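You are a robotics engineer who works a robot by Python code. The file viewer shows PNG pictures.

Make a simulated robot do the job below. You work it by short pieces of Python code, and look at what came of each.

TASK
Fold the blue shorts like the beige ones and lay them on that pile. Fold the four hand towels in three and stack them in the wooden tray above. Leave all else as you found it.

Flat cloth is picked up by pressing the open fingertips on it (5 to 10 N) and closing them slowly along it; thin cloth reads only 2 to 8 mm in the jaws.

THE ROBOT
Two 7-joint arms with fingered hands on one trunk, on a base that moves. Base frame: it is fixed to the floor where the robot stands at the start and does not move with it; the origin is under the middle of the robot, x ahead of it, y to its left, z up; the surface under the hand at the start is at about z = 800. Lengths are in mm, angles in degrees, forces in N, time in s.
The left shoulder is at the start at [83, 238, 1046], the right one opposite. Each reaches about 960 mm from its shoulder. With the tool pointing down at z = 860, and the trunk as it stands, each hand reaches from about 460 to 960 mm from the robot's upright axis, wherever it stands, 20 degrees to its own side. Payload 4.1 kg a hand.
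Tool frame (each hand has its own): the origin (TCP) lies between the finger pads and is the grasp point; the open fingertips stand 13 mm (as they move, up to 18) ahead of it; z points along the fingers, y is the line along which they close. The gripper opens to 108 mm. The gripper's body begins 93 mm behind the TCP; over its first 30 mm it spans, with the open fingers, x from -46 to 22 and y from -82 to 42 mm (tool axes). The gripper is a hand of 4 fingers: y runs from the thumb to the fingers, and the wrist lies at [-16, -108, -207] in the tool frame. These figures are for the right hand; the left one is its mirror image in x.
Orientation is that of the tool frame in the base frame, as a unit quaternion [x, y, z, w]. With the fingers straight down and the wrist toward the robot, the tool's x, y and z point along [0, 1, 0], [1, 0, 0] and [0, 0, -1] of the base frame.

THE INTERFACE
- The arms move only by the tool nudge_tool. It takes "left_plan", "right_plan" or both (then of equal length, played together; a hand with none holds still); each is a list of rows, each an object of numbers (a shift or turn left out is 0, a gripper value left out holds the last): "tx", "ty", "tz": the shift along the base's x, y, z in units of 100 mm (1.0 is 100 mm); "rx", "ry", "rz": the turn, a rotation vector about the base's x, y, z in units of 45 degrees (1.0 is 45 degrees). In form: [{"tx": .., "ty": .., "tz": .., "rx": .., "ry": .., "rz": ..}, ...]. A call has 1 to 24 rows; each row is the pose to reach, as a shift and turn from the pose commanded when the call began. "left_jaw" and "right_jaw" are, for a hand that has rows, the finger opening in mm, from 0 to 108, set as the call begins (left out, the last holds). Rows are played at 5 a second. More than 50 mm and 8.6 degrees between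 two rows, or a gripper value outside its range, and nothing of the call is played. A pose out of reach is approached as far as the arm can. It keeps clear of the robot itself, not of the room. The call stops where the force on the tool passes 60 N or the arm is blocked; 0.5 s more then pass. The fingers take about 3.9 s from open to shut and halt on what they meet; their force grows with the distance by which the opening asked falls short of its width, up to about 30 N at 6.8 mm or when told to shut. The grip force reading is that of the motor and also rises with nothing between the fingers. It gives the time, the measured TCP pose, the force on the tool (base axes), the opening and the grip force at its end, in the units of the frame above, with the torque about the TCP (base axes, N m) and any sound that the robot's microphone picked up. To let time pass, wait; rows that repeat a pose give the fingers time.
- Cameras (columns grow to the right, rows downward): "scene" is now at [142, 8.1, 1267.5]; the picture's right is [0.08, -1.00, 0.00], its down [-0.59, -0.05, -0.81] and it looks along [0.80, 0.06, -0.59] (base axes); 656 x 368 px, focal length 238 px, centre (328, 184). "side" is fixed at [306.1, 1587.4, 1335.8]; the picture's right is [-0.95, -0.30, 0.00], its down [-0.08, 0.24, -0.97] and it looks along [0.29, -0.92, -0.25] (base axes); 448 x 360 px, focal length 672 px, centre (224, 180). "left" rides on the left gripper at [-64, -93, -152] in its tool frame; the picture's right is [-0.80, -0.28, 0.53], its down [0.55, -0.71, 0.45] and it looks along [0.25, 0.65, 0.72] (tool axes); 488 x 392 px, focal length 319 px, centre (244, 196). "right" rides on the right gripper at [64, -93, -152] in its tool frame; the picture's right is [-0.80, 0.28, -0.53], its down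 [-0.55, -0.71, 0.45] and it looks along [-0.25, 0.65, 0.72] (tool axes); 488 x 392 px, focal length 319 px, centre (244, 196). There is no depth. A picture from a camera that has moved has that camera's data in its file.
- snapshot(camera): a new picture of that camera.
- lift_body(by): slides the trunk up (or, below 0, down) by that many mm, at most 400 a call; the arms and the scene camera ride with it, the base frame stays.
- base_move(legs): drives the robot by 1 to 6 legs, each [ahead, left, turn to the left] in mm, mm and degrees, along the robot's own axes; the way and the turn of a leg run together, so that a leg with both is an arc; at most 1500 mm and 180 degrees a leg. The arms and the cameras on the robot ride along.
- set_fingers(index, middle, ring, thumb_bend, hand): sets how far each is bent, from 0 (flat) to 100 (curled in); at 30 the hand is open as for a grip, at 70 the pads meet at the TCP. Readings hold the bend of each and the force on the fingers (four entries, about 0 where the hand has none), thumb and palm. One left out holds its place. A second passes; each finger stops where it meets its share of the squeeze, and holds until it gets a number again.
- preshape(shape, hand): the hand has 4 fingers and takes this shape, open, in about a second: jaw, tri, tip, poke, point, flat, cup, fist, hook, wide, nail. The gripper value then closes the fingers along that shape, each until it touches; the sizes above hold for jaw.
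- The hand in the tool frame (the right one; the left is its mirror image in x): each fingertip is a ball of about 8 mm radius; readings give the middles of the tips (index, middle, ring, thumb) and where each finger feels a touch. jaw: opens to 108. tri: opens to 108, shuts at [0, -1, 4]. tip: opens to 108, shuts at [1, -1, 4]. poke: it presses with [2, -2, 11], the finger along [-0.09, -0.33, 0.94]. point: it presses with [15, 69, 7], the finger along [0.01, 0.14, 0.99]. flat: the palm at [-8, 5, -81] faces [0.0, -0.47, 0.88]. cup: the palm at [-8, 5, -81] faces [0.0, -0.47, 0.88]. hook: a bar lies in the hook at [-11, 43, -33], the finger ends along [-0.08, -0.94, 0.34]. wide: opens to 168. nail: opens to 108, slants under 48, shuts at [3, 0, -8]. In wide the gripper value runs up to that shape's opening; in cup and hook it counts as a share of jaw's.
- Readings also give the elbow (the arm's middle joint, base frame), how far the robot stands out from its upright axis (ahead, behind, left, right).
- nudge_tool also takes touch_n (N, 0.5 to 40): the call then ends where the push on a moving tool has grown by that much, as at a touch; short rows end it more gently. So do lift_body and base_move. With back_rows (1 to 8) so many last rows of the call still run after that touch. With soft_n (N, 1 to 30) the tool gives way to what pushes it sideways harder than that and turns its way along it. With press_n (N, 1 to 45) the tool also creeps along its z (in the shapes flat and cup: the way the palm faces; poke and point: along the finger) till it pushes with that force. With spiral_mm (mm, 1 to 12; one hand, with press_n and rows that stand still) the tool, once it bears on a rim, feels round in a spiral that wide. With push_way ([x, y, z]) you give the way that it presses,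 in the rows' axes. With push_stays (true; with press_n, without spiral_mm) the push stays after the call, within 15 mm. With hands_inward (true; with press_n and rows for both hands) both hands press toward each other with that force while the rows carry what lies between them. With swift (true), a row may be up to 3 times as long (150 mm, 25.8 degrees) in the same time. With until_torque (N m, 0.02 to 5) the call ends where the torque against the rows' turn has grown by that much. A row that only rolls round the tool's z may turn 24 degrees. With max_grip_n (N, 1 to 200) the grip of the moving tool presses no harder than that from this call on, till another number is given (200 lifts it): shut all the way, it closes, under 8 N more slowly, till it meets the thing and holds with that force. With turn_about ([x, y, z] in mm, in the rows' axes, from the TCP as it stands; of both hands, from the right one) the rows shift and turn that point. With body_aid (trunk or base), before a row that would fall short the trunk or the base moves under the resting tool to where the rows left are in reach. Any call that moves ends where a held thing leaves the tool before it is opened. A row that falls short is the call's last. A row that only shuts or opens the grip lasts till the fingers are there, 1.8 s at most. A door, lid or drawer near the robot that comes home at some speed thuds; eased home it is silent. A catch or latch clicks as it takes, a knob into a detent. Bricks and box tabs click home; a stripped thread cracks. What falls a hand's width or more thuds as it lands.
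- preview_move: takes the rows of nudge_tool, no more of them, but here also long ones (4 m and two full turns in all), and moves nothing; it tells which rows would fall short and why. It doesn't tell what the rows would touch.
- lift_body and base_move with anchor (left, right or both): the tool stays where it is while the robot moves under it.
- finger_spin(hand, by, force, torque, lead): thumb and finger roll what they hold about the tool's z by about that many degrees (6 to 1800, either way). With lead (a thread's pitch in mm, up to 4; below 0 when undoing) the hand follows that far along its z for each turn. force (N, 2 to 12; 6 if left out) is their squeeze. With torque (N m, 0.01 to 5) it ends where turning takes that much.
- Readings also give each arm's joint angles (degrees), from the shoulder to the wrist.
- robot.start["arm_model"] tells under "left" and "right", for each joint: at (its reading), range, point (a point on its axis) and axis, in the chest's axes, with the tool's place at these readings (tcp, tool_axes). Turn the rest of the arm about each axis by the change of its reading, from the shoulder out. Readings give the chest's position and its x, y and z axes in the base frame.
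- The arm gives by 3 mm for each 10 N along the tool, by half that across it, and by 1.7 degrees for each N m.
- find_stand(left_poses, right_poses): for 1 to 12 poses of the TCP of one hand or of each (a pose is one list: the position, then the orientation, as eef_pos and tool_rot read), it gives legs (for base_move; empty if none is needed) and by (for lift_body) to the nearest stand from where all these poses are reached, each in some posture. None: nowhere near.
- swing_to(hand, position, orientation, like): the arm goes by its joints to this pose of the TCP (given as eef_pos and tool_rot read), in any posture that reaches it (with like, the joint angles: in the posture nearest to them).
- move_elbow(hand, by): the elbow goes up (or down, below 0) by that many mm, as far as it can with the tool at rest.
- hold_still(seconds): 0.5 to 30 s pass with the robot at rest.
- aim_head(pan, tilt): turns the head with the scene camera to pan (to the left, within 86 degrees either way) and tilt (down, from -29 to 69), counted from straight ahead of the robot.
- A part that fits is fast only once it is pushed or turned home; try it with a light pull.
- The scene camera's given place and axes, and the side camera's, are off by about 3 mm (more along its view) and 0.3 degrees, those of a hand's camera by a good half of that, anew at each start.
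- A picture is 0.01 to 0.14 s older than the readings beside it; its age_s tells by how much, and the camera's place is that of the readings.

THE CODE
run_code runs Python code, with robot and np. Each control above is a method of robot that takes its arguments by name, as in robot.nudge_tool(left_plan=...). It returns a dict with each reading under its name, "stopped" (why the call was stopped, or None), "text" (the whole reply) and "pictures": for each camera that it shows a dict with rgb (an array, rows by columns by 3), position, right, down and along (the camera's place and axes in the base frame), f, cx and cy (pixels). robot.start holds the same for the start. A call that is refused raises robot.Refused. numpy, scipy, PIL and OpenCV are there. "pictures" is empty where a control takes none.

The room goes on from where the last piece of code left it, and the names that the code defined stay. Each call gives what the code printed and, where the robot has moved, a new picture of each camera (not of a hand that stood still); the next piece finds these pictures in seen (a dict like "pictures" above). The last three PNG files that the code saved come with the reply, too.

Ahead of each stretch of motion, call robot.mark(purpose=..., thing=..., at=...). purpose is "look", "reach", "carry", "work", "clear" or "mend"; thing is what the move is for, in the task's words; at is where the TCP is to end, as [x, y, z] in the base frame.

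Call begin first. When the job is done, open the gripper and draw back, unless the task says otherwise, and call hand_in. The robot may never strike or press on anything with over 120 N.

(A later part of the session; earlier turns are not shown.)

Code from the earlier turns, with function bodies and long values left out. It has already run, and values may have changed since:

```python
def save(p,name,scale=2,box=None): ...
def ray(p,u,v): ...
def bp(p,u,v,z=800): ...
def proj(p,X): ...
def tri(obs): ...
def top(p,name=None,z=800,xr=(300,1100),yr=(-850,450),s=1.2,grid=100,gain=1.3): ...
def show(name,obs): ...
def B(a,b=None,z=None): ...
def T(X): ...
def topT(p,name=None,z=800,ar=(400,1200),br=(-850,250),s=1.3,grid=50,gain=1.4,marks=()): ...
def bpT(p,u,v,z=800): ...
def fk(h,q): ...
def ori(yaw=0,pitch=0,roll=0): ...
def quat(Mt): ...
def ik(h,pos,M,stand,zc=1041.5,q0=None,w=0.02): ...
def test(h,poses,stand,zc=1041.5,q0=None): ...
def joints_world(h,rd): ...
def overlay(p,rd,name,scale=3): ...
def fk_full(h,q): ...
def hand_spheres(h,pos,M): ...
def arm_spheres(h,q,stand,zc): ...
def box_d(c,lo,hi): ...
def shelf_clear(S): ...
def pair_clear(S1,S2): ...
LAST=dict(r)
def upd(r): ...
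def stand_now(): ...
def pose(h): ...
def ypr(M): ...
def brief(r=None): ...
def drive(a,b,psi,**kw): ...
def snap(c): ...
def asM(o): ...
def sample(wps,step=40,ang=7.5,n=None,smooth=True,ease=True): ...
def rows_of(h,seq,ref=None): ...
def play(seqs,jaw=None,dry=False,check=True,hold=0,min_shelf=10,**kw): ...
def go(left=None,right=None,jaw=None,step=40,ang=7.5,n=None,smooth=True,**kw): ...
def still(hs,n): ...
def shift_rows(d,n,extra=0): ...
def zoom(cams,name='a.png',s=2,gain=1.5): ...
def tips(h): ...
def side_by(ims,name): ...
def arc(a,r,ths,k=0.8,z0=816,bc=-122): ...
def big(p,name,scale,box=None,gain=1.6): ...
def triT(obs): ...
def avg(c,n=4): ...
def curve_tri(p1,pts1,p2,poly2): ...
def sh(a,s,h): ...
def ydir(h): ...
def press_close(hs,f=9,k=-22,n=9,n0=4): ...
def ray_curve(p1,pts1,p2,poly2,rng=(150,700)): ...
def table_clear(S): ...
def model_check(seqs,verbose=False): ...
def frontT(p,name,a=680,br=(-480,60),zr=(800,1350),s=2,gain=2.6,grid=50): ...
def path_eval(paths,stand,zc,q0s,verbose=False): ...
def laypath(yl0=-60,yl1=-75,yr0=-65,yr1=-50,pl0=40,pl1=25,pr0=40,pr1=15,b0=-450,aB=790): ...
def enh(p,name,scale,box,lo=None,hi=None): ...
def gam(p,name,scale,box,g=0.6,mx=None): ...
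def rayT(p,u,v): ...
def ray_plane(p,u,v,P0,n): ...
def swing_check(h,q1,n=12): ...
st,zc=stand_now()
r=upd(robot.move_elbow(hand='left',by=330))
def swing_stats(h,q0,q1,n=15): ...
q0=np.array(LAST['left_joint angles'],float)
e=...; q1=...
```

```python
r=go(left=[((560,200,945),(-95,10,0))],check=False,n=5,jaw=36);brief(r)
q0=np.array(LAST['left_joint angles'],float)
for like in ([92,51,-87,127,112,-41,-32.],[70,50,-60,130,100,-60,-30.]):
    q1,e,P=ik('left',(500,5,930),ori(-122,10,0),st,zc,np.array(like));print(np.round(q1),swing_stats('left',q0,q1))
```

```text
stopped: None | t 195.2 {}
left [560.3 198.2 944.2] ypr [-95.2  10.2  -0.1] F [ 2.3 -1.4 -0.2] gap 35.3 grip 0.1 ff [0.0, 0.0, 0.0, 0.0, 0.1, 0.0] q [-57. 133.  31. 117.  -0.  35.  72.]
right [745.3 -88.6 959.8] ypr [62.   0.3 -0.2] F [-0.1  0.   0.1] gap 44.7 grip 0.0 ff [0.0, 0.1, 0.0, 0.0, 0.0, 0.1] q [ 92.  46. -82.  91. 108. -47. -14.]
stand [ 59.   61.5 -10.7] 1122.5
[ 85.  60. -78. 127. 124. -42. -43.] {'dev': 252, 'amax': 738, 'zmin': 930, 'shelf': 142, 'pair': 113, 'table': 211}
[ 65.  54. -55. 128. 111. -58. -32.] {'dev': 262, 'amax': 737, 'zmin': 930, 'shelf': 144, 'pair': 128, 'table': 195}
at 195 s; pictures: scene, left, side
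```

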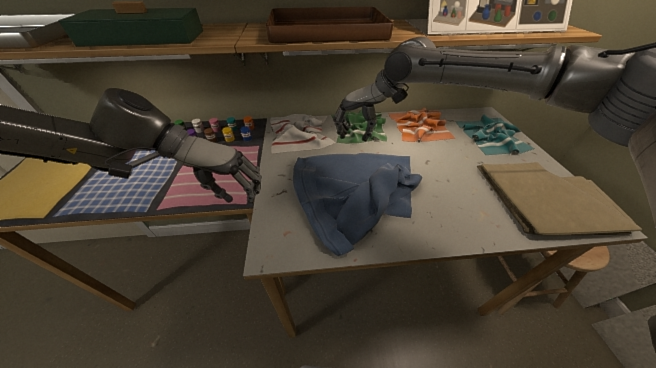

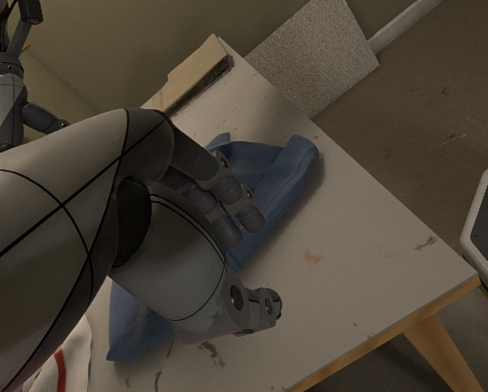

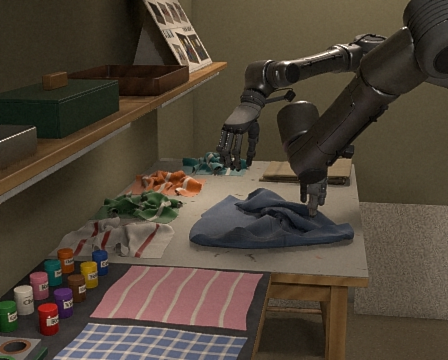

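```python
pl0=avg('left',6)
try:
    r=upd(robot.swing_to(hand='left',position=B(492,-12,925).tolist(),orientation=quat(ori(-122,10,0)).tolist(),like=[85,60,-78,127,124,-42,-43]));brief(r)
except robot.Refused as e: print('refused',e)
pl=avg('left',6);ps=avg('scene',6);pd=avg('side',6)
side_by([gam(pl0,None,4,(200,100,360,300)),gam(pl,None,4,(200,150,440,392))],'l.png')
```

```text
stopped: None | t 200.2 {}
left [492.1 -12.3 925.2] ypr [-122.2   10.1    0.1] F [ 1.  -1.  -0.8] gap 35.5 grip 0.0 ff [0.0, 0.0, 0.0, 0.1, 0.0, 0.1] q [ 86.  58. -80. 130. 119. -39. -37.]
right [745.2 -89.4 959.7] ypr [62.   0.4 -0.2] F [ 0.9  0.6 -1.3] gap 44.7 grip 0.1 ff [0.0, 0.0, 0.0, 0.0, 0.0, 0.0] q [ 92.  46. -82.  91. 108. -47. -13.]
stand [ 59.   61.6 -10.7] 1122.4
at 200 s; pictures: scene, left, side, l.png
```

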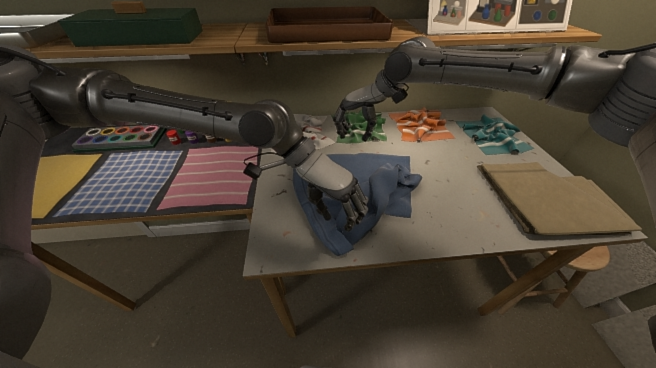

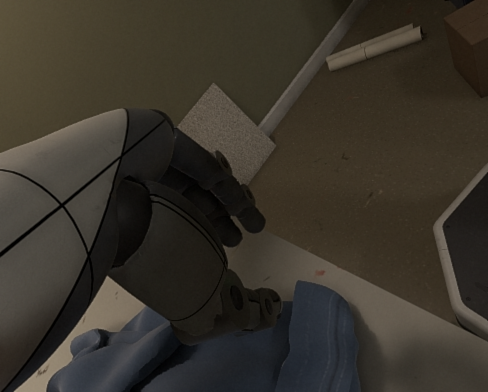

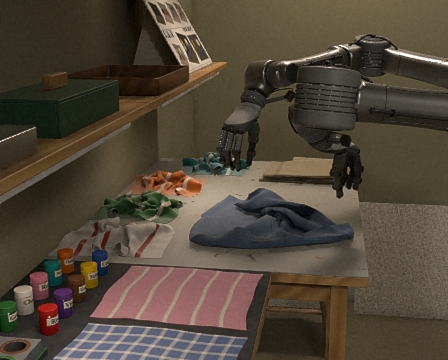

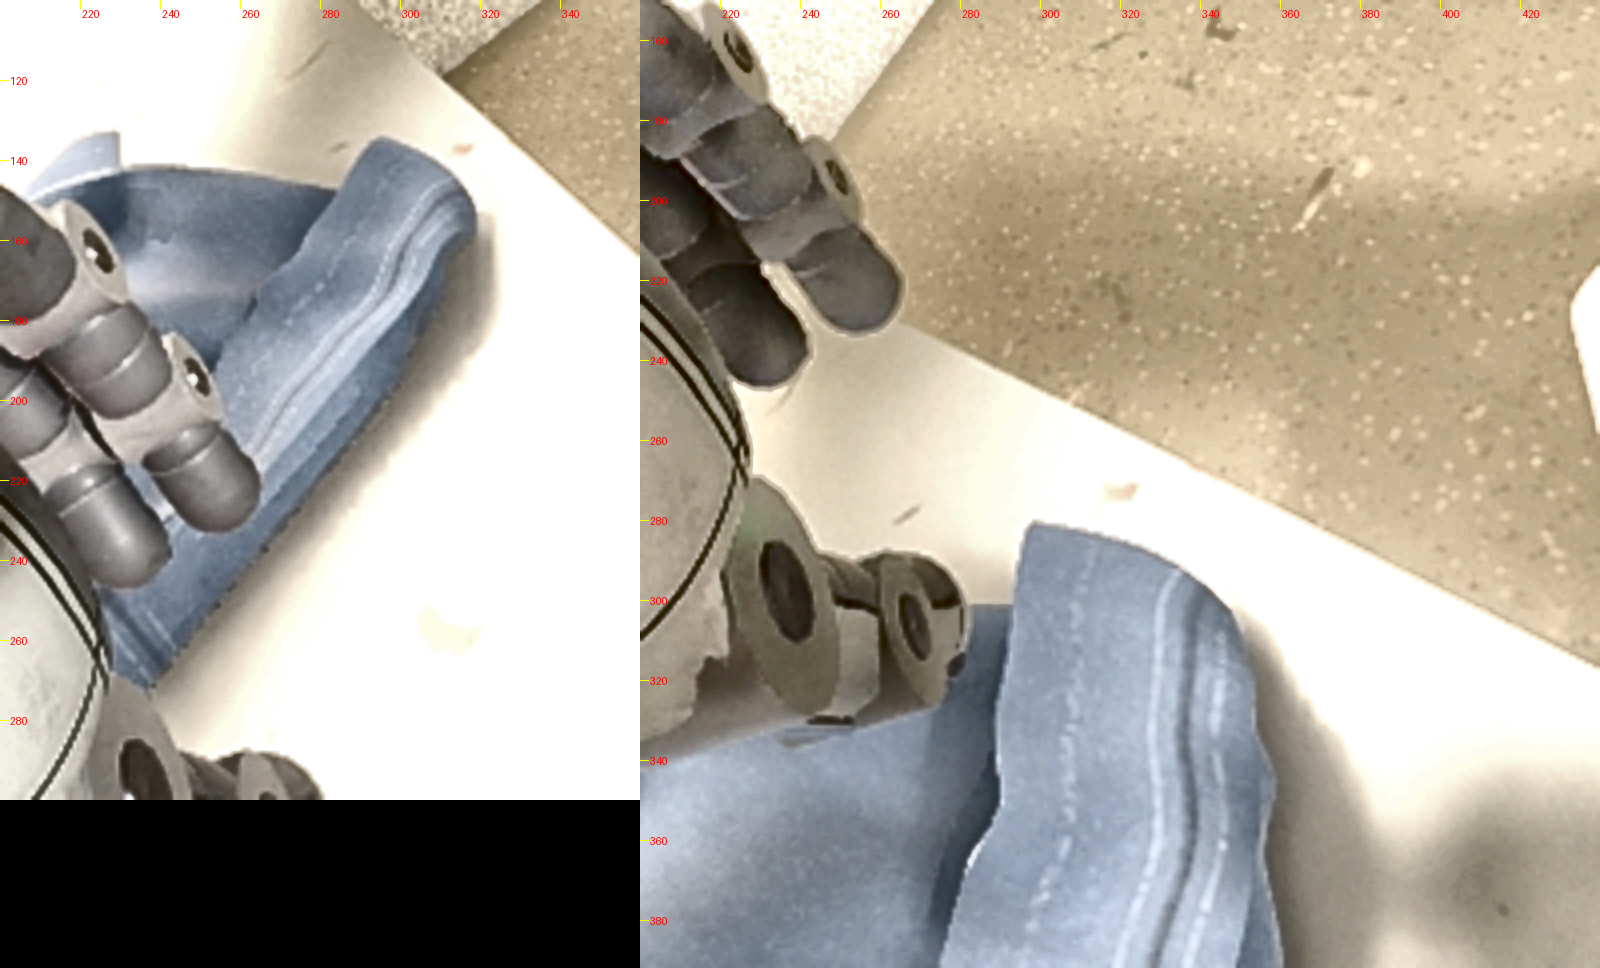

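```python
print('cornerA',triT([(pl0,294,134.5),(pl,298,280.5),(pd,349,224)]))
print('cornerA2',triT([(pl0,294,134.5),(pl,298,280.5)]))
print('bandseam',triT([(pl0,315,146),(pl,339,295)]))
print('notch',triT([(pl0,275,162),(pl,290,351)]))
for z in (805,815,825): print(z,'body edge',np.round(bpT(pl,285,301,z)),np.round(bpT(pl0,283,147,z)))
side_by([topT(pl0,None,z=828,ar=(440,620),br=(-110,70),s=4,gain=2.2,grid=20),topT(pl,None,z=828,ar=(440,620),br=(-110,70),s=4,gain=2.6,grid=20)],'t.png')
gam(pd,'d.png',8,(270,195,370,255))
```

```text
cornerA (array([480.5, -47.5, 828. ]), [array([ 0.5, -0.3]), array([-1.8,  2.9]), array([ 0.9, -0. ])])
cornerA2 (array([479.4, -47.1, 828.5]), [array([ 1. , -0.9]), array([-1. ,  1.8])])
bandseam (array([469.5, -16.5, 814.7]), [array([ 0.3, -0.3]), array([-0.3,  0.5])])
notch (array([523.9, -14.6, 835.2]), [array([-0.8,  0.5]), array([ 1.1, -1.3])])
805 body edge [498. -64. 805.] [503. -74. 805.]
815 body edge [498. -57. 815.] [503. -59. 815.]
825 body edge [498. -50. 825.] [503. -45. 825.]
at 200 s; pictures: t.png, d.png
```

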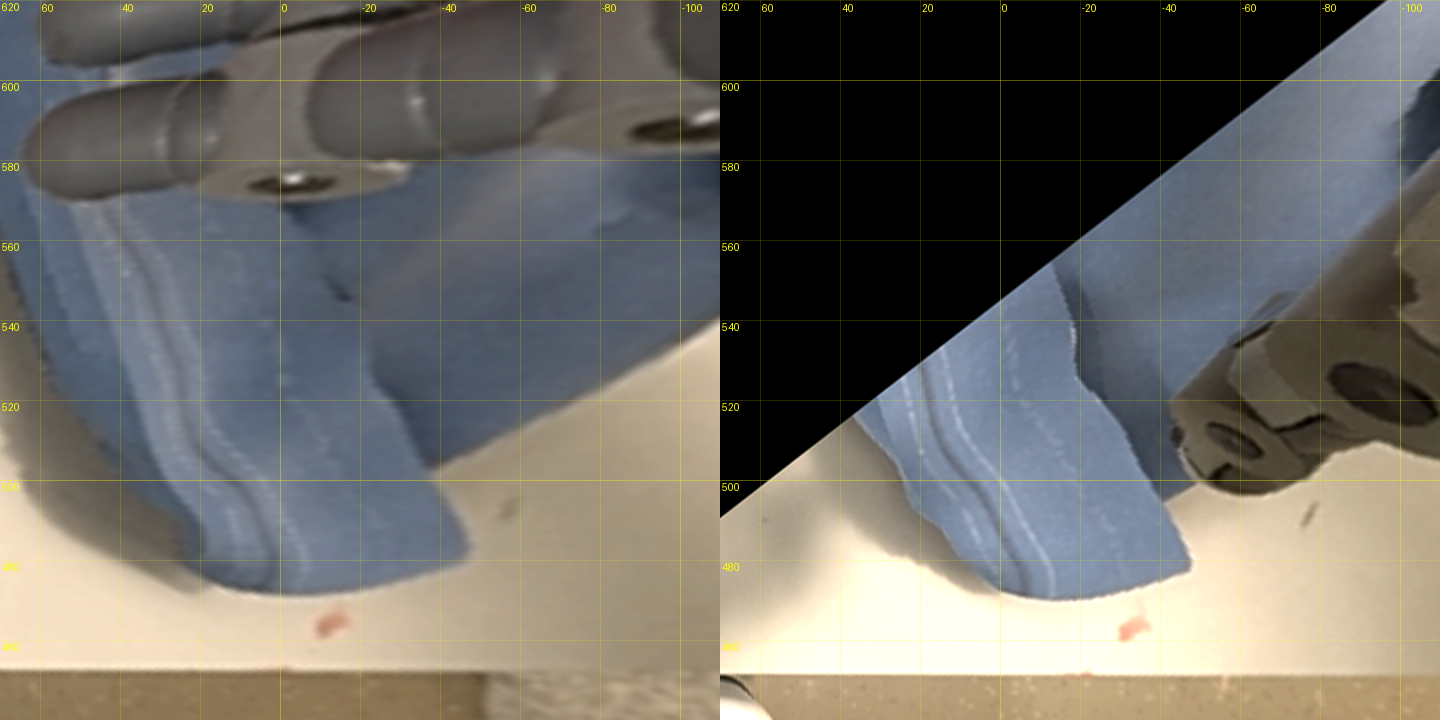

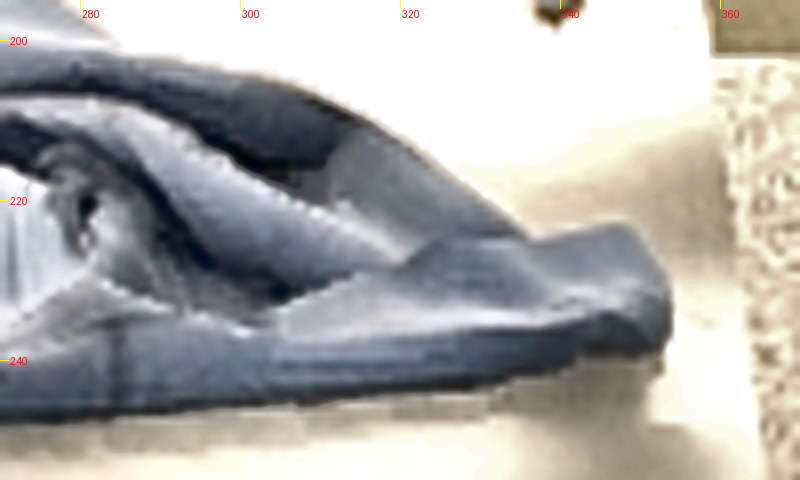

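```python
robot.mark(purpose='reach',thing='blue shorts, both waist corners',at=B(754,48,834).tolist())
r=go(left=[((485,-22,875),(-102,3,8)),((483,-26,829),(-95,0,12))],right=[((752,-10,880),(80,22,0)),((754,14,834),(85,30,0))],jaw={'left':48,'right':36},n=9)
brief(r);print(np.round(tips('left')),np.round(tips('right')))
pl=avg('left',4);pr=avg('right',4)
side_by([gam(pl,None,3.5,(170,150,400,392)),gam(pr,None,3.5,(90,130,330,372))],'h.png')
```

```text
9 rows {'shelf': 116, 'pair': 142, 'table': 86, 'err': 0} reach ok
stopped: None | t 203.1 {}
left [482.9 -25.6 828.7] ypr [-94.8  -0.   11.9] F [ 0.2 -0.9  0.4] gap 45.6 grip 0.1 ff [0.0, 0.1, 0.0, 0.1, 0.1, 0.1] q [ 72.  50. -94. 141.  33. -51.  36.]
right [754.   13.8 833.9] ypr [85.3 30.1  0.2] F [ 1.1 -0.7  0.8] gap 34.6 grip 0.1 ff [0.1, 0.1, 0.0, 0.1, 0.1, 0.0] q [ 67.  26. -56.  65. 127. -54. -69.]
stand [ 59.   61.5 -10.7] 1122.5
[[472. -56. 823.]
 [490. -58. 827.]
 [507. -60. 835.]
 [489.   7. 826.]] [[746.  39. 842.]
 [765.  38. 843.]
 [784.  34. 847.]
 [754.  -9. 818.]]
at 203 s; pictures: scene, right, left, side, h.png
```

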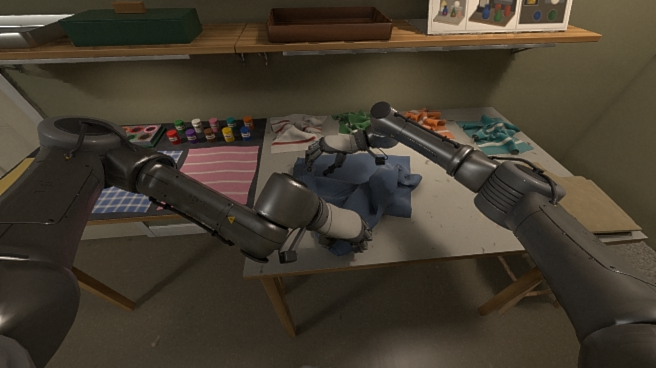

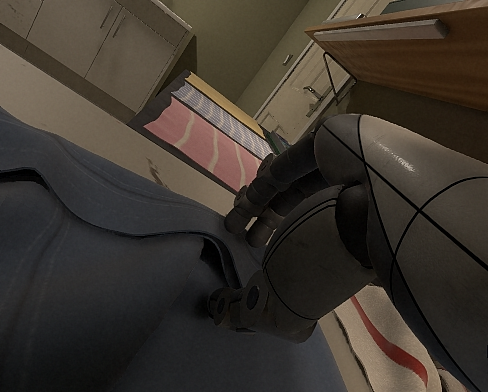

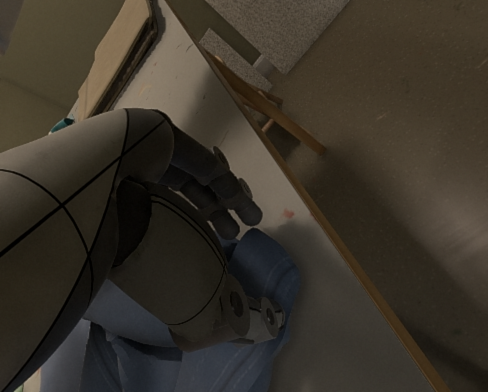

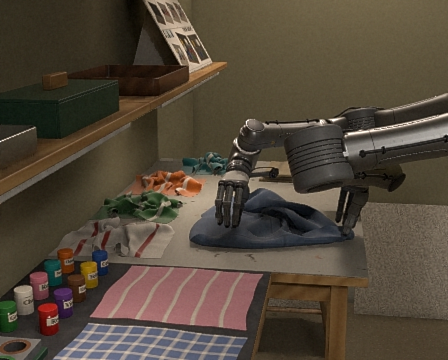

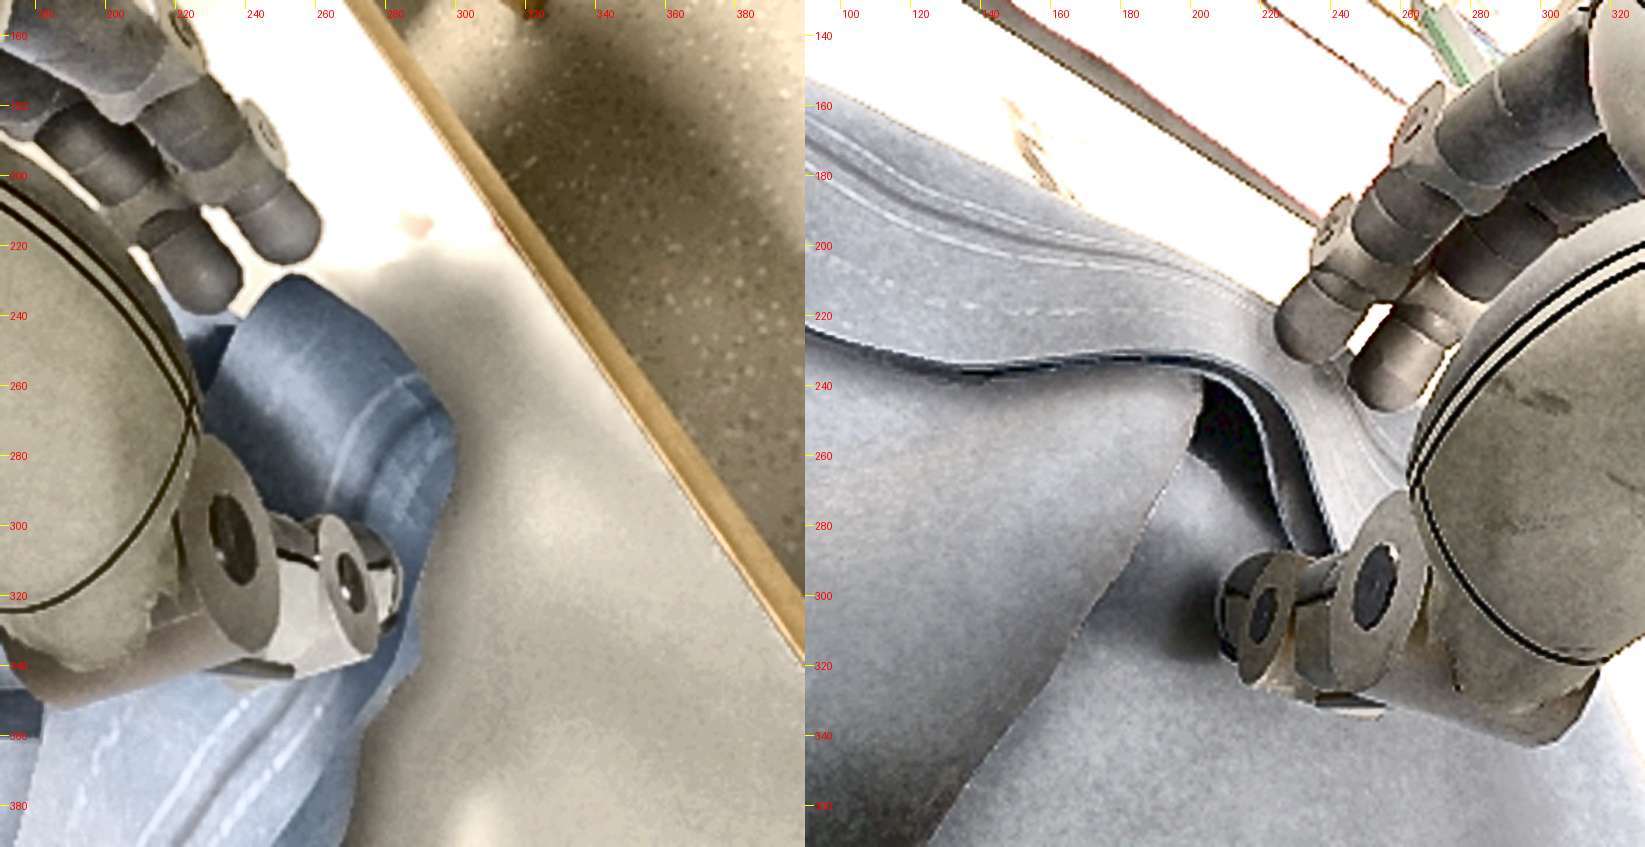

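```python
for nm,pts in [('upper',[(200,232),(215,237),(228,250),(235,270),(240,286)]),('lower',[(203,237),(214,243),(221,256),(224,272),(229,286)]),('ridge',[(203,240),(199,258)])]:
    print(nm,[np.round(ray_plane(pr,*uv,(788,21,0),(0.12,1,0))).tolist() for uv in pts])
```

```text
upper [[728.0, 28.0, 831.0], [737.0, 27.0, 834.0], [749.0, 26.0, 831.0], [761.0, 24.0, 822.0], [770.0, 23.0, 814.0]]
lower [[732.0, 28.0, 829.0], [739.0, 27.0, 830.0], [748.0, 26.0, 825.0], [756.0, 25.0, 816.0], [765.0, 24.0, 810.0]]
ridge [[733.0, 28.0, 827.0], [738.0, 27.0, 815.0]]
at 203 s; pictures: none, as the robot has not moved
```

```python
d=np.array([-1.5,32,-1.5]);prof=[.35,.7,.92,1,1,1,1,1,1,1]
Rrows=[dict(tx=float(x[0]),ty=float(x[1]),tz=float(x[2])) for x in [B(d*s)/100 for s in prof]]
r=upd(robot.nudge_tool(left_plan=shift_rows([1,0,-1],9,1),right_plan=Rrows,left_jaw=0,right_jaw=0));brief(r);print(r['left_fingertips'],r['right_fingertips'])
pl=avg('left',4);pr=avg('right',4)
side_by([gam(pl,None,3.5,(170,150,400,392)),gam(pr,None,3.5,(90,130,330,372))],'h.png')
```

```text
stopped: None | t 205.6 {}
left [484.1 -25.1 828.1] ypr [-94.8  -0.   11.9] F [-0.7 -1.4 -0.7] gap 0.0 grip 29.9 ff [0.0, 0.0, 0.0, 0.0, 0.0, 0.0] q [ 72.  50. -94. 141.  33. -50.  36.]
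right [752.7  46.  832.9] ypr [85.2 30.1  0.1] F [ 0.9 -1.4  0.5] gap 0.0 grip 30.0 ff [0.1, 0.0, 0.0, 0.1, 0.0, 0.1] q [ 67.  24. -57.  66. 125. -52. -67.]
stand [ 59.   61.6 -10.7] 1122.5
[[-10.5, 0.5, 4.4], [10.1, 4.7, 5.0], [27.8, 0.5, 0.7], [-1.4, -5.1, 3.5]] [[9.8, 4.1, 5.9], [-10.4, 0.2, 4.0], [-27.4, 0.0, 0.6], [1.0, -6.7, 3.3]]
at 206 s; pictures: scene, right, left, side, h.png
```

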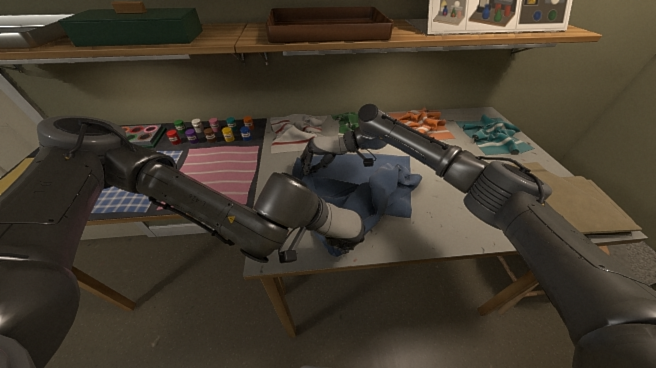

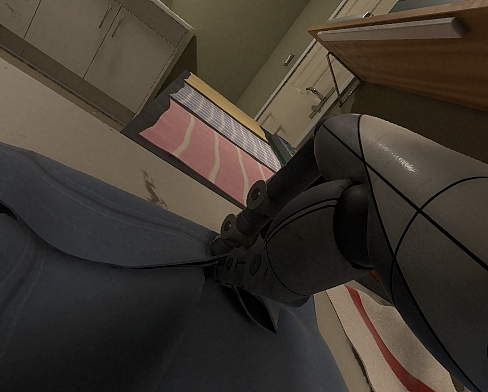

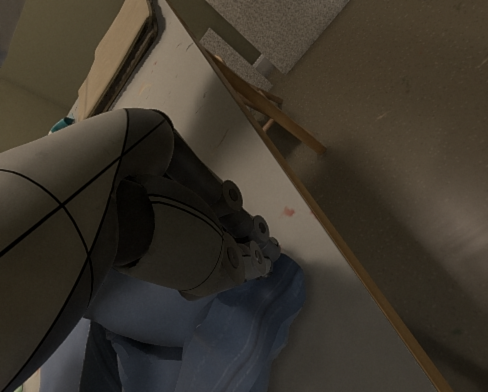

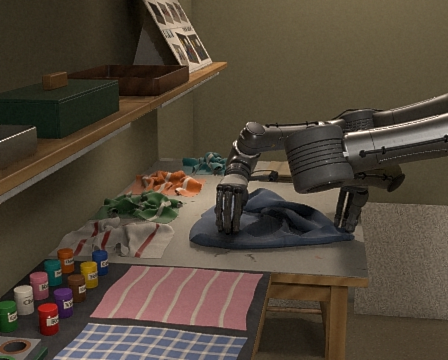

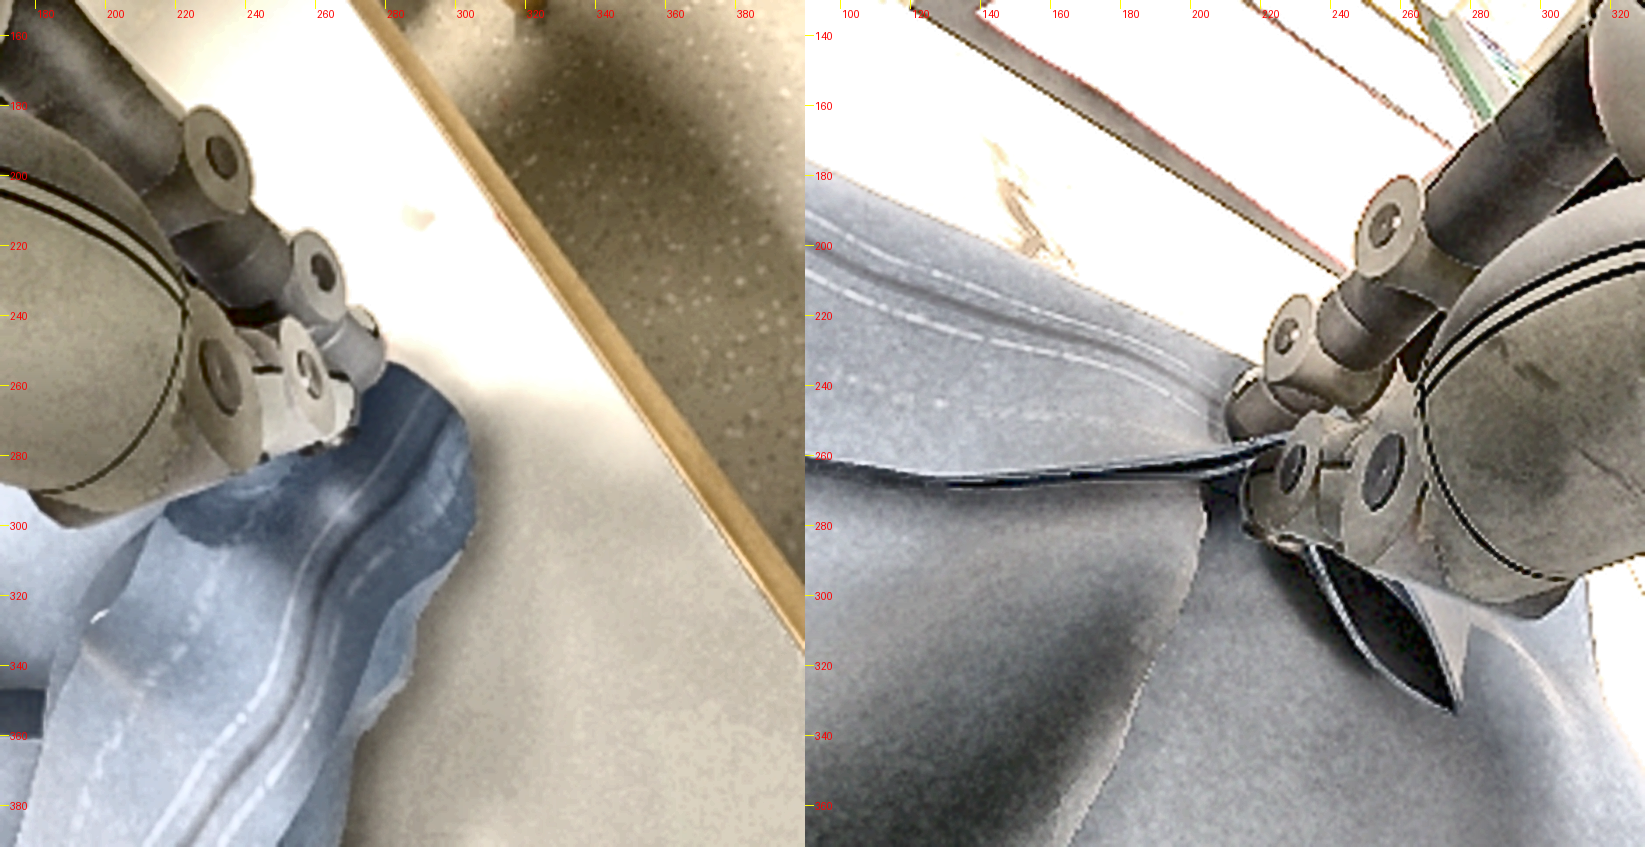

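```python
q0s={h:LAST[h+'_joint angles'] for h in('left','right')}
LP=[((484,-25,828),(-95,0,12)),((475,20,875),(-100,0,5)),((455,110,850),(-110,10,0)),((530,90,930),(-70,0,0)),((620,70,970),(-25,0,0)),((720,90,920),(15,0,0)),((790,160,825),(45,-15,0)),((640,150,816),(60,0,0))]
RP=[((753,46,833),(85,30,0)),((756,85,868),(85,10,0)),((762,160,819),(85,-25,0)),((780,0,960),(70,0,0)),((760,-150,980),(60,0,0)),((760,-150,980),(60,0,0)),((760,-150,980),(60,0,0)),((775,165,816),(100,0,0))]
for st in [(70,-140,20),(50,-100,15),(60,-180,25),(30,-100,20)]:
    print(st,path_eval({'left':LP,'right':RP},st,1122,q0s))
path_eval({'left':LP,'right':RP},(60,-140,20),1122,q0s,True)
```

```text
(70, -140, 20) {'err': 2, 'jm': 3, 'body': 347, 'shelf': 75, 'pair': -24, 'table': 85}
(50, -100, 15) {'err': 11, 'jm': 3, 'body': 350, 'shelf': 76, 'pair': -19, 'table': 85}
(60, -180, 25) {'err': 11, 'jm': 3, 'body': 369, 'shelf': 76, 'pair': -6, 'table': 85}
(30, -100, 20) {'err': 6, 'jm': 3, 'body': 358, 'shelf': 76, 'pair': -33, 'table': 85}
left [484 -25 828] (-95, 0, 12) 0 [ 85.  46. -97. 131.  72. -30. -13.] elbow [ 335.  379. 1155.] bd 352
right [753  46 833] (85, 30, 0) 0 [ 56.  48. -59.  93. 101. -25. -32.] elbow [ 569. -439. 1010.] bd 552
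left [475  20 875] (-100, 0, 5) 0 [ 84.  52. -84. 128. 106. -44. -38.] elbow [ 308.  403. 1172.] bd 393
right [756  85 868] (85, 10, 0) 0 [ 72.  42. -69.  88.  89. -41. -10.] elbow [ 601. -362. 1081.] bd 550
left [455 110 850] (-110, 10, 0) 0 [ 71.  58. -73. 115. 129. -63. -72.] elbow [ 256.  440. 1120.] bd 433
right [762 160 819] (85, -25, 0) 7 [ 87.  -0. -72.  21.  90. -73. -29.] elbow [ 512.  -81. 1095.] bd 495
left [530  90 930] (-70, 0, 0) 0 [ 81.  60. -74. 124. 101. -48. -13.] elbow [ 263.  435. 1175.] bd 442
right [780   0 960] (70, 0, 0) 0 [106. -20. 107.  73. -53. -91. -80.] elbow [ 439.  -12. 1167.] bd 452
left [620  70 970] (-25, 0, 0) 0 [ 81.  50. -71. 120.  65. -62.  49.] elbow [ 315.  398. 1153.] bd 430
right [ 760 -150  980] (60, 0, 0) 0 [ 106.  -14.  106.   91.  -57. -100.  -91.] elbow [ 467.  -35. 1183.] bd 459
left [720  90 920] (15, 0, 0) 0 [ 81.  35. -76. 100.  49. -78.  81.] elbow [ 377.  328. 1116.] bd 485
right [ 760 -150  980] (60, 0, 0) 0 [ 106.  -14.  106.   91.  -57. -100.  -91.] elbow [ 467.  -35. 1183.] bd 459
left [790 160 825] (45, -15, 0) 0 [ 79.  19. -75.  58.  61. -79.  82.] elbow [ 417.  242. 1075.] bd 524
right [ 760 -150  980] (60, 0, 0) 0 [ 106.  -14.  106.   91.  -57. -100.  -91.] elbow [ 467.  -35. 1183.] bd 459
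left [640 150 816] (60, 0, 0) 0 [  68.   32.  -76.  105.   42. -106.  122.] elbow [ 356.  330. 1027.] bd 442
right [775 165 816] (100, 0, 0) 0 [ 89.  -5.  97.   7. -45. -71. -74.] elbow [ 529. -102. 1100.] bd 497
at 206 s; pictures: none, as the robot has not moved
```

```python
LP[-1]=((630,150,816),(50,0,0));RP[-1]=((785,165,816),(105,0,0))
for st in [(90,-60,25),(80,-30,20),(90,-40,30),(70,-20,25)]:
    print(st,path_eval({'left':LP,'right':RP},st,1122,q0s))
path_eval({'left':LP,'right':RP},(85,-45,25),1122,q0s,True)
```

```text
(90, -60, 25) {'err': 0, 'jm': 6, 'body': 299, 'shelf': 61, 'pair': 80, 'table': 85}
(80, -30, 20) {'err': 0, 'jm': 3, 'body': 300, 'shelf': 61, 'pair': 80, 'table': 85}
(90, -40, 30) {'err': 0, 'jm': 6, 'body': 287, 'shelf': 61, 'pair': 80, 'table': 85}
(70, -20, 25) {'err': 0, 'jm': 5, 'body': 300, 'shelf': 61, 'pair': 80, 'table': 85}
left [484 -25 828] (-95, 0, 12) 0 [ 89.  28. -99. 127.  59. -32.   7.] elbow [ 395.  402. 1146.] bd 297
right [753  46 833] (85, 30, 0) 0 [ 51.  70. -63. 107. 122. -17. -48.] elbow [ 582. -427. 1072.] bd 569
left [475  20 875] (-100, 0, 5) 0 [ 90.  35. -87. 128.  94. -39. -21.] elbow [ 370.  435. 1174.] bd 326
right [756  85 868] (85, 10, 0) 0 [ 66.  65. -72. 108.  89. -34.  -5.] elbow [ 619. -366. 1114.] bd 553
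left [455 110 850] (-110, 10, 0) 0 [ 74.  44. -74. 120. 120. -56. -58.] elbow [ 306.  500. 1099.] bd 368
right [762 160 819] (85, -25, 0) 0 [ 82.  36. -84.  79.  92. -65.  -2.] elbow [ 643. -160. 1124.] bd 547
left [530  90 930] (-70, 0, 0) 0 [ 80.  43. -71. 126.  86. -53.   5.] elbow [ 324.  488. 1133.] bd 370
right [780   0 960] (70, 0, 0) 0 [ 77.  76. -74. 113.  90. -47.  11.] elbow [ 595. -409. 1191.] bd 555
left [620  70 970] (-25, 0, 0) 0 [ 82.  32. -69. 119.  59. -71.  57.] elbow [ 374.  432. 1126.] bd 368
right [ 760 -150  980] (60, 0, 0) 0 [ 74.  98. -74. 123.  96. -44.   8.] elbow [ 498. -511. 1231.] bd 547
left [720  90 920] (15, 0, 0) 0 [ 83.  19. -75.  98.  47. -85.  86.] elbow [ 415.  357. 1099.] bd 433
right [ 760 -150  980] (60, 0, 0) 0 [ 74.  98. -74. 123.  96. -44.   8.] elbow [ 498. -511. 1231.] bd 547
left [790 160 825] (45, -15, 0) 0 [ 81.   6. -73.  58.  57. -84.  88.] elbow [ 433.  284. 1063.] bd 475
right [ 760 -150  980] (60, 0, 0) 0 [ 74.  98. -74. 123.  96. -44.   8.] elbow [ 498. -511. 1231.] bd 547
left [630 150 816] (50, 0, 0) 0 [  69.   19.  -78.  107.   38. -110.  120.] elbow [ 381.  375. 1004.] bd 370
right [785 165 816] (105, 0, 0) 0 [ 72.  42. -70.  76. 106. -55. -41.] elbow [ 643. -219. 1080.] bd 570
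at 206 s; pictures: none, as the robot has not moved
```

```python
robot.mark(purpose='work',thing='blue shorts, uncurl the waistband',at=B(762,160,819).tolist())
r=drive(85,-60,25,anchor='both');brief(r);print(r['left_fingertips'],r['right_fingertips'])
Lw=[((478,10,868),(-100,0,6)),((466,65,875),(-105,5,2)),((458,108,848),(-110,12,0))]
Rw=[((755,82,864),(85,12,0)),((759,128,852),(85,-10,0)),((762,158,820),(85,-25,0))]
go(left=Lw,right=Rw,n=12,dry=True)
```

```text
stopped: None | t 212.1 {}
left [484.  -23.7 828. ] ypr [-94.6  -0.1  11.7] F [ 0.6 -0.4  0.1] gap 0.0 grip 30.1 ff [0.0, 0.0, 0.1, 0.0, 0.1, 0.1] q [  90.   30. -101.  130.   56.  -30.    9.]
right [751.8  48.7 832.3] ypr [85.7 29.8  0.2] F [1.9 1.8 0.6] gap 0.0 grip 29.6 ff [0.1, 0.0, 0.0, 0.0, 0.0, 0.0] q [ 55.  70. -68. 108. 121. -14. -45.]
stand [ 84.2 -63.8  25.3] 1121.6
[[-9.9, 3.5, 4.9], [9.4, 4.1, 4.9], [27.8, 0.5, 0.7], [-1.5, -2.1, 2.6]] [[9.8, 4.1, 5.9], [-10.4, 0.2, 4.0], [-27.4, 0.0, 0.6], [1.0, -6.7, 3.3]]
12 rows {'shelf': 76, 'pair': 94, 'table': 121, 'err': 0} reach ok
at 212 s; pictures: scene, side
```

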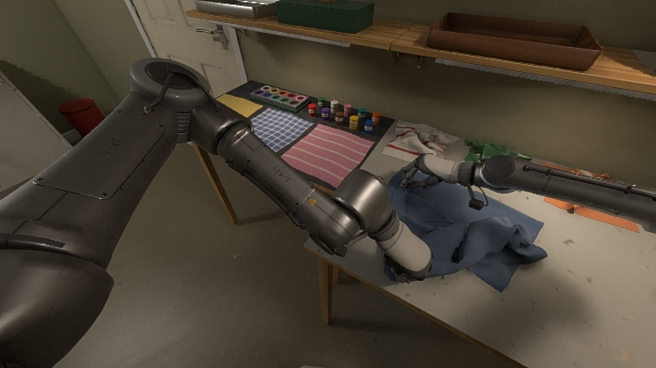

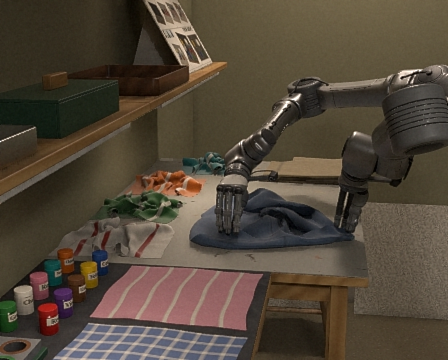

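```python
pl=avg('left',8);ps=avg('scene',8);pd=avg('side',8)
side_by([gam(pl,None,5,(170,190,330,360)),gam(ps,None,8,(375,235,445,300)),gam(pd,None,8,(310,205,370,255))],'h.png')
```

```text
at 212 s; pictures: h.png
```

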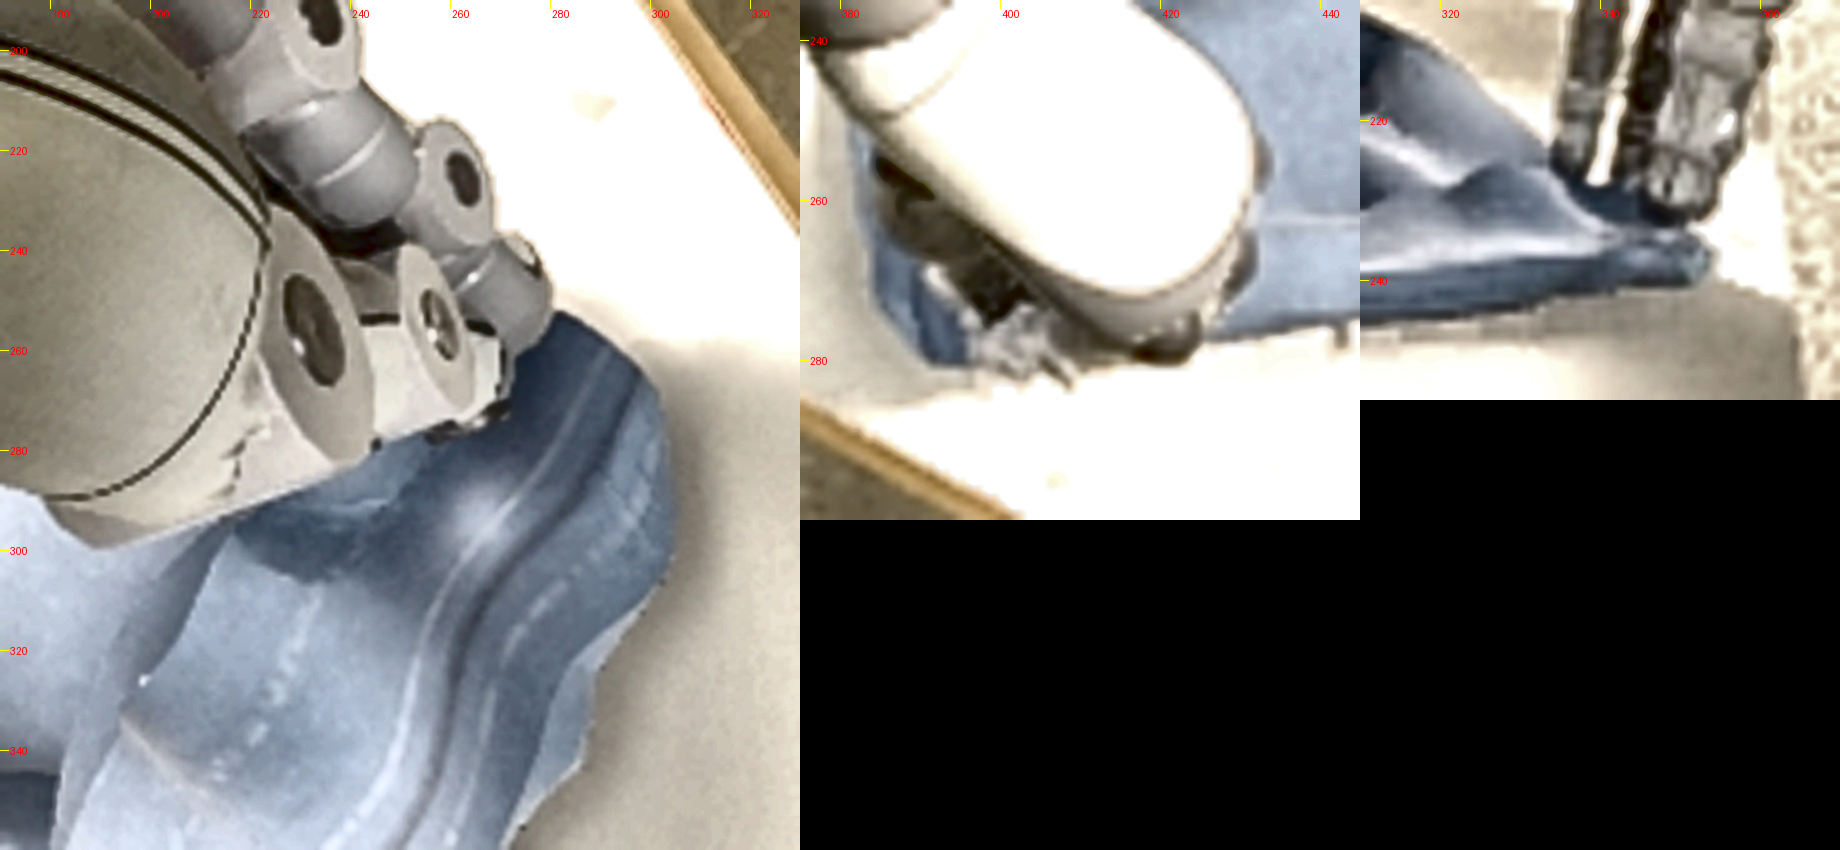

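```python
robot.mark(purpose='mend',thing='blue shorts, pinch the near waist corner again',at=B(484,-22,826).tolist())
r=go(left=[((482,-30,846),(-102,-12,10)),((476,-46,846),(-108,-22,8))],jaw=44,n=8,check=False);brief(r);print(np.round(tips('left')))
pl=avg('left',8);ps=avg('scene',8);pd=avg('side',8)
side_by([gam(pl,None,4.5,(190,180,380,380)),gam(pd,None,8,(310,205,370,255))],'h.png')
```

```text
stopped: None | t 214.2 {}
left [476.1 -45.8 846. ] ypr [-107.8  -21.8    8. ] F [0.3 0.5 0.2] gap 43.5 grip 0.0 ff [0.0, 0.0, 0.1, 0.0, 0.0, 0.0] q [ 111.   16. -102.  125.   80.  -38.    0.]
right [751.9  48.8 832.3] ypr [85.7 29.8  0.2] F [0.3 1.3 0.7] gap 0.0 grip 29.6 ff [0.0, 0.0, 0.0, 0.1, 0.1, 0.0] q [ 55.  70. -68. 108. 121. -14. -44.]
stand [ 84.2 -63.8  25.3] 1121.6
[[462. -68. 830.]
 [479. -75. 833.]
 [495. -82. 838.]
 [487. -19. 855.]]
at 214 s; pictures: scene, left, side, h.png
```

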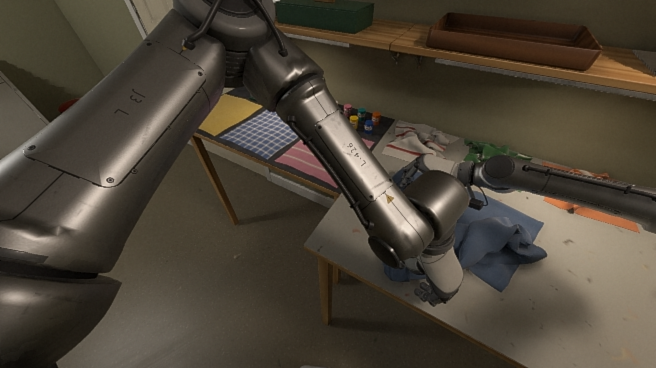

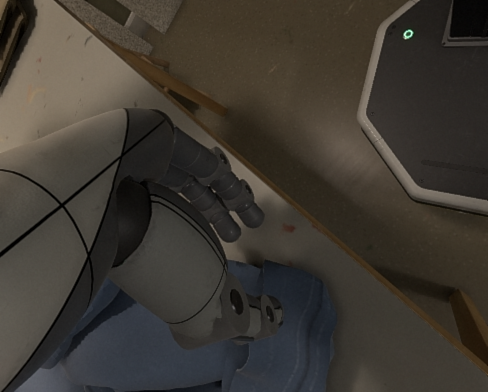

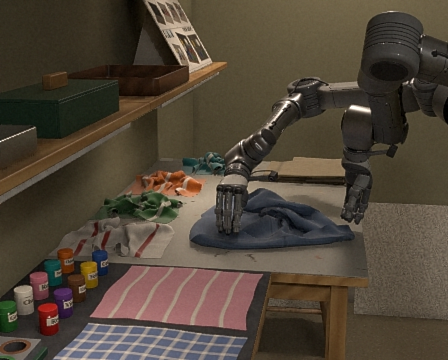

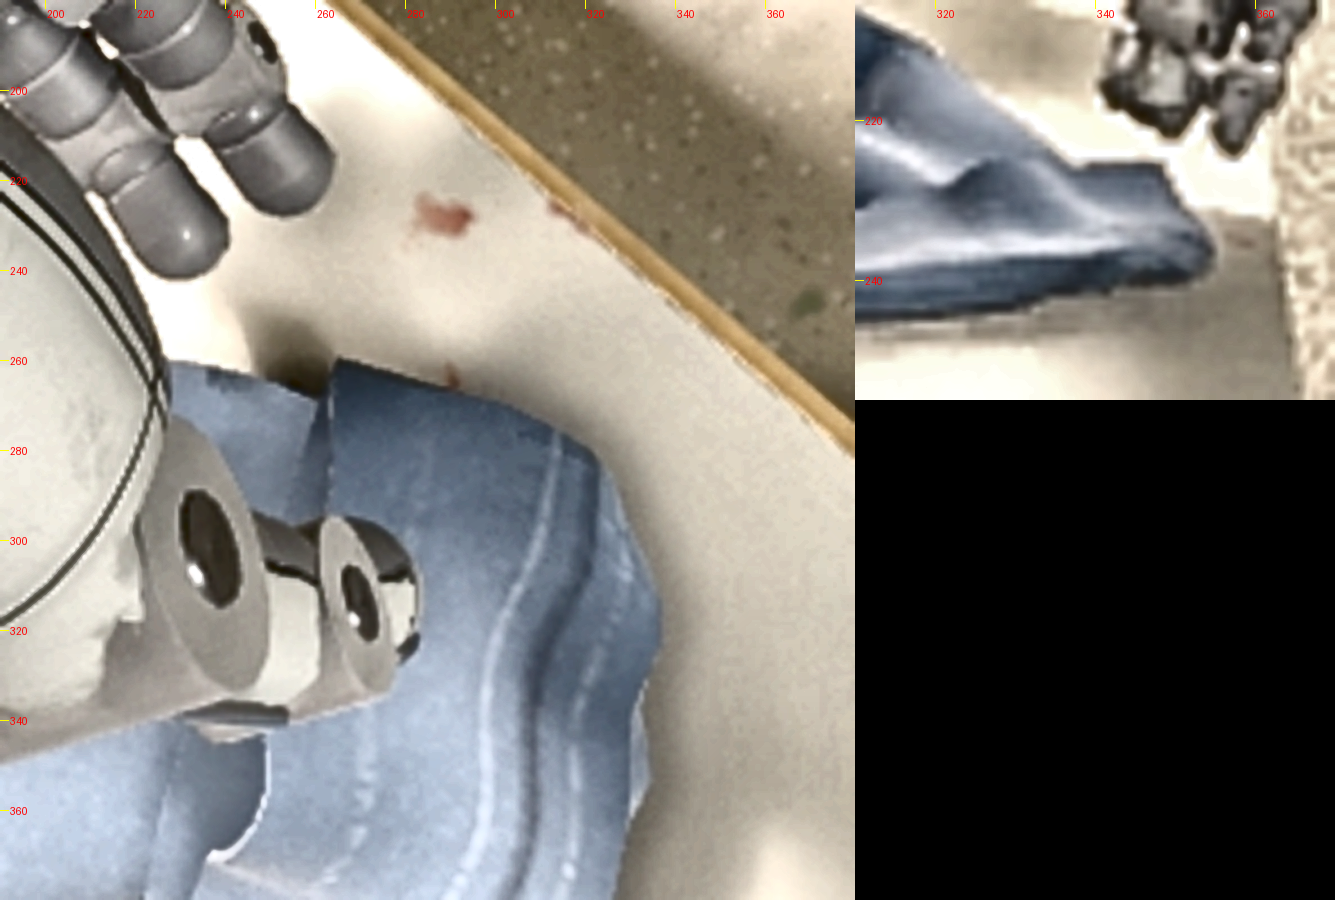

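```python
print('cornerA',triT([(pl,264.5,259.5),(pd,348,225.5)]))
print('bandseam',triT([(pl,322,281),(pd,354.5,235)]))
for z in (802,808,815): print(z,'body edge',[np.round(bpT(pl,*uv,z)).tolist() for uv in [(229,260),(245,263),(260,268)]])
print(np.round(tips('left')),[np.round(proj(pl,B(t)),1) for t in tips('left')],[np.round(proj(pd,B(t)),1) for t in tips('left')])
topT(pl,'t.png',z=816,ar=(440,580),br=(-110,50),s=5,gain=3,grid=10,marks=[t[:2] for t in tips('left')]);
```

```text
cornerA (array([481.6, -47.2, 822.2]), [array([-4.5,  3.2]), array([1.3, 0.7])])
bandseam (array([467.7, -12.7, 811.5]), [array([-3.1,  2.4]), array([1. , 0.4])])
802 body edge [[507.0, -74.0, 802.0], [499.0, -62.0, 802.0], [493.0, -51.0, 802.0]]
808 body edge [[504.0, -71.0, 808.0], [496.0, -60.0, 808.0], [490.0, -49.0, 808.0]]
815 body edge [[500.0, -69.0, 815.0], [493.0, -58.0, 815.0], [487.0, -47.0, 815.0]]
[[462. -68. 830.]
 [479. -75. 833.]
 [495. -82. 838.]
 [487. -19. 855.]] [array([249.1, 219. ]), array([226.1, 232.1]), array([201.2, 243.5]), array([263.3, 314.8])] [array([357.3, 220.8]), array([350.3, 218.7]), array([343.5, 215.5]), array([348. , 216.8])]
at 214 s; pictures: t.png
```

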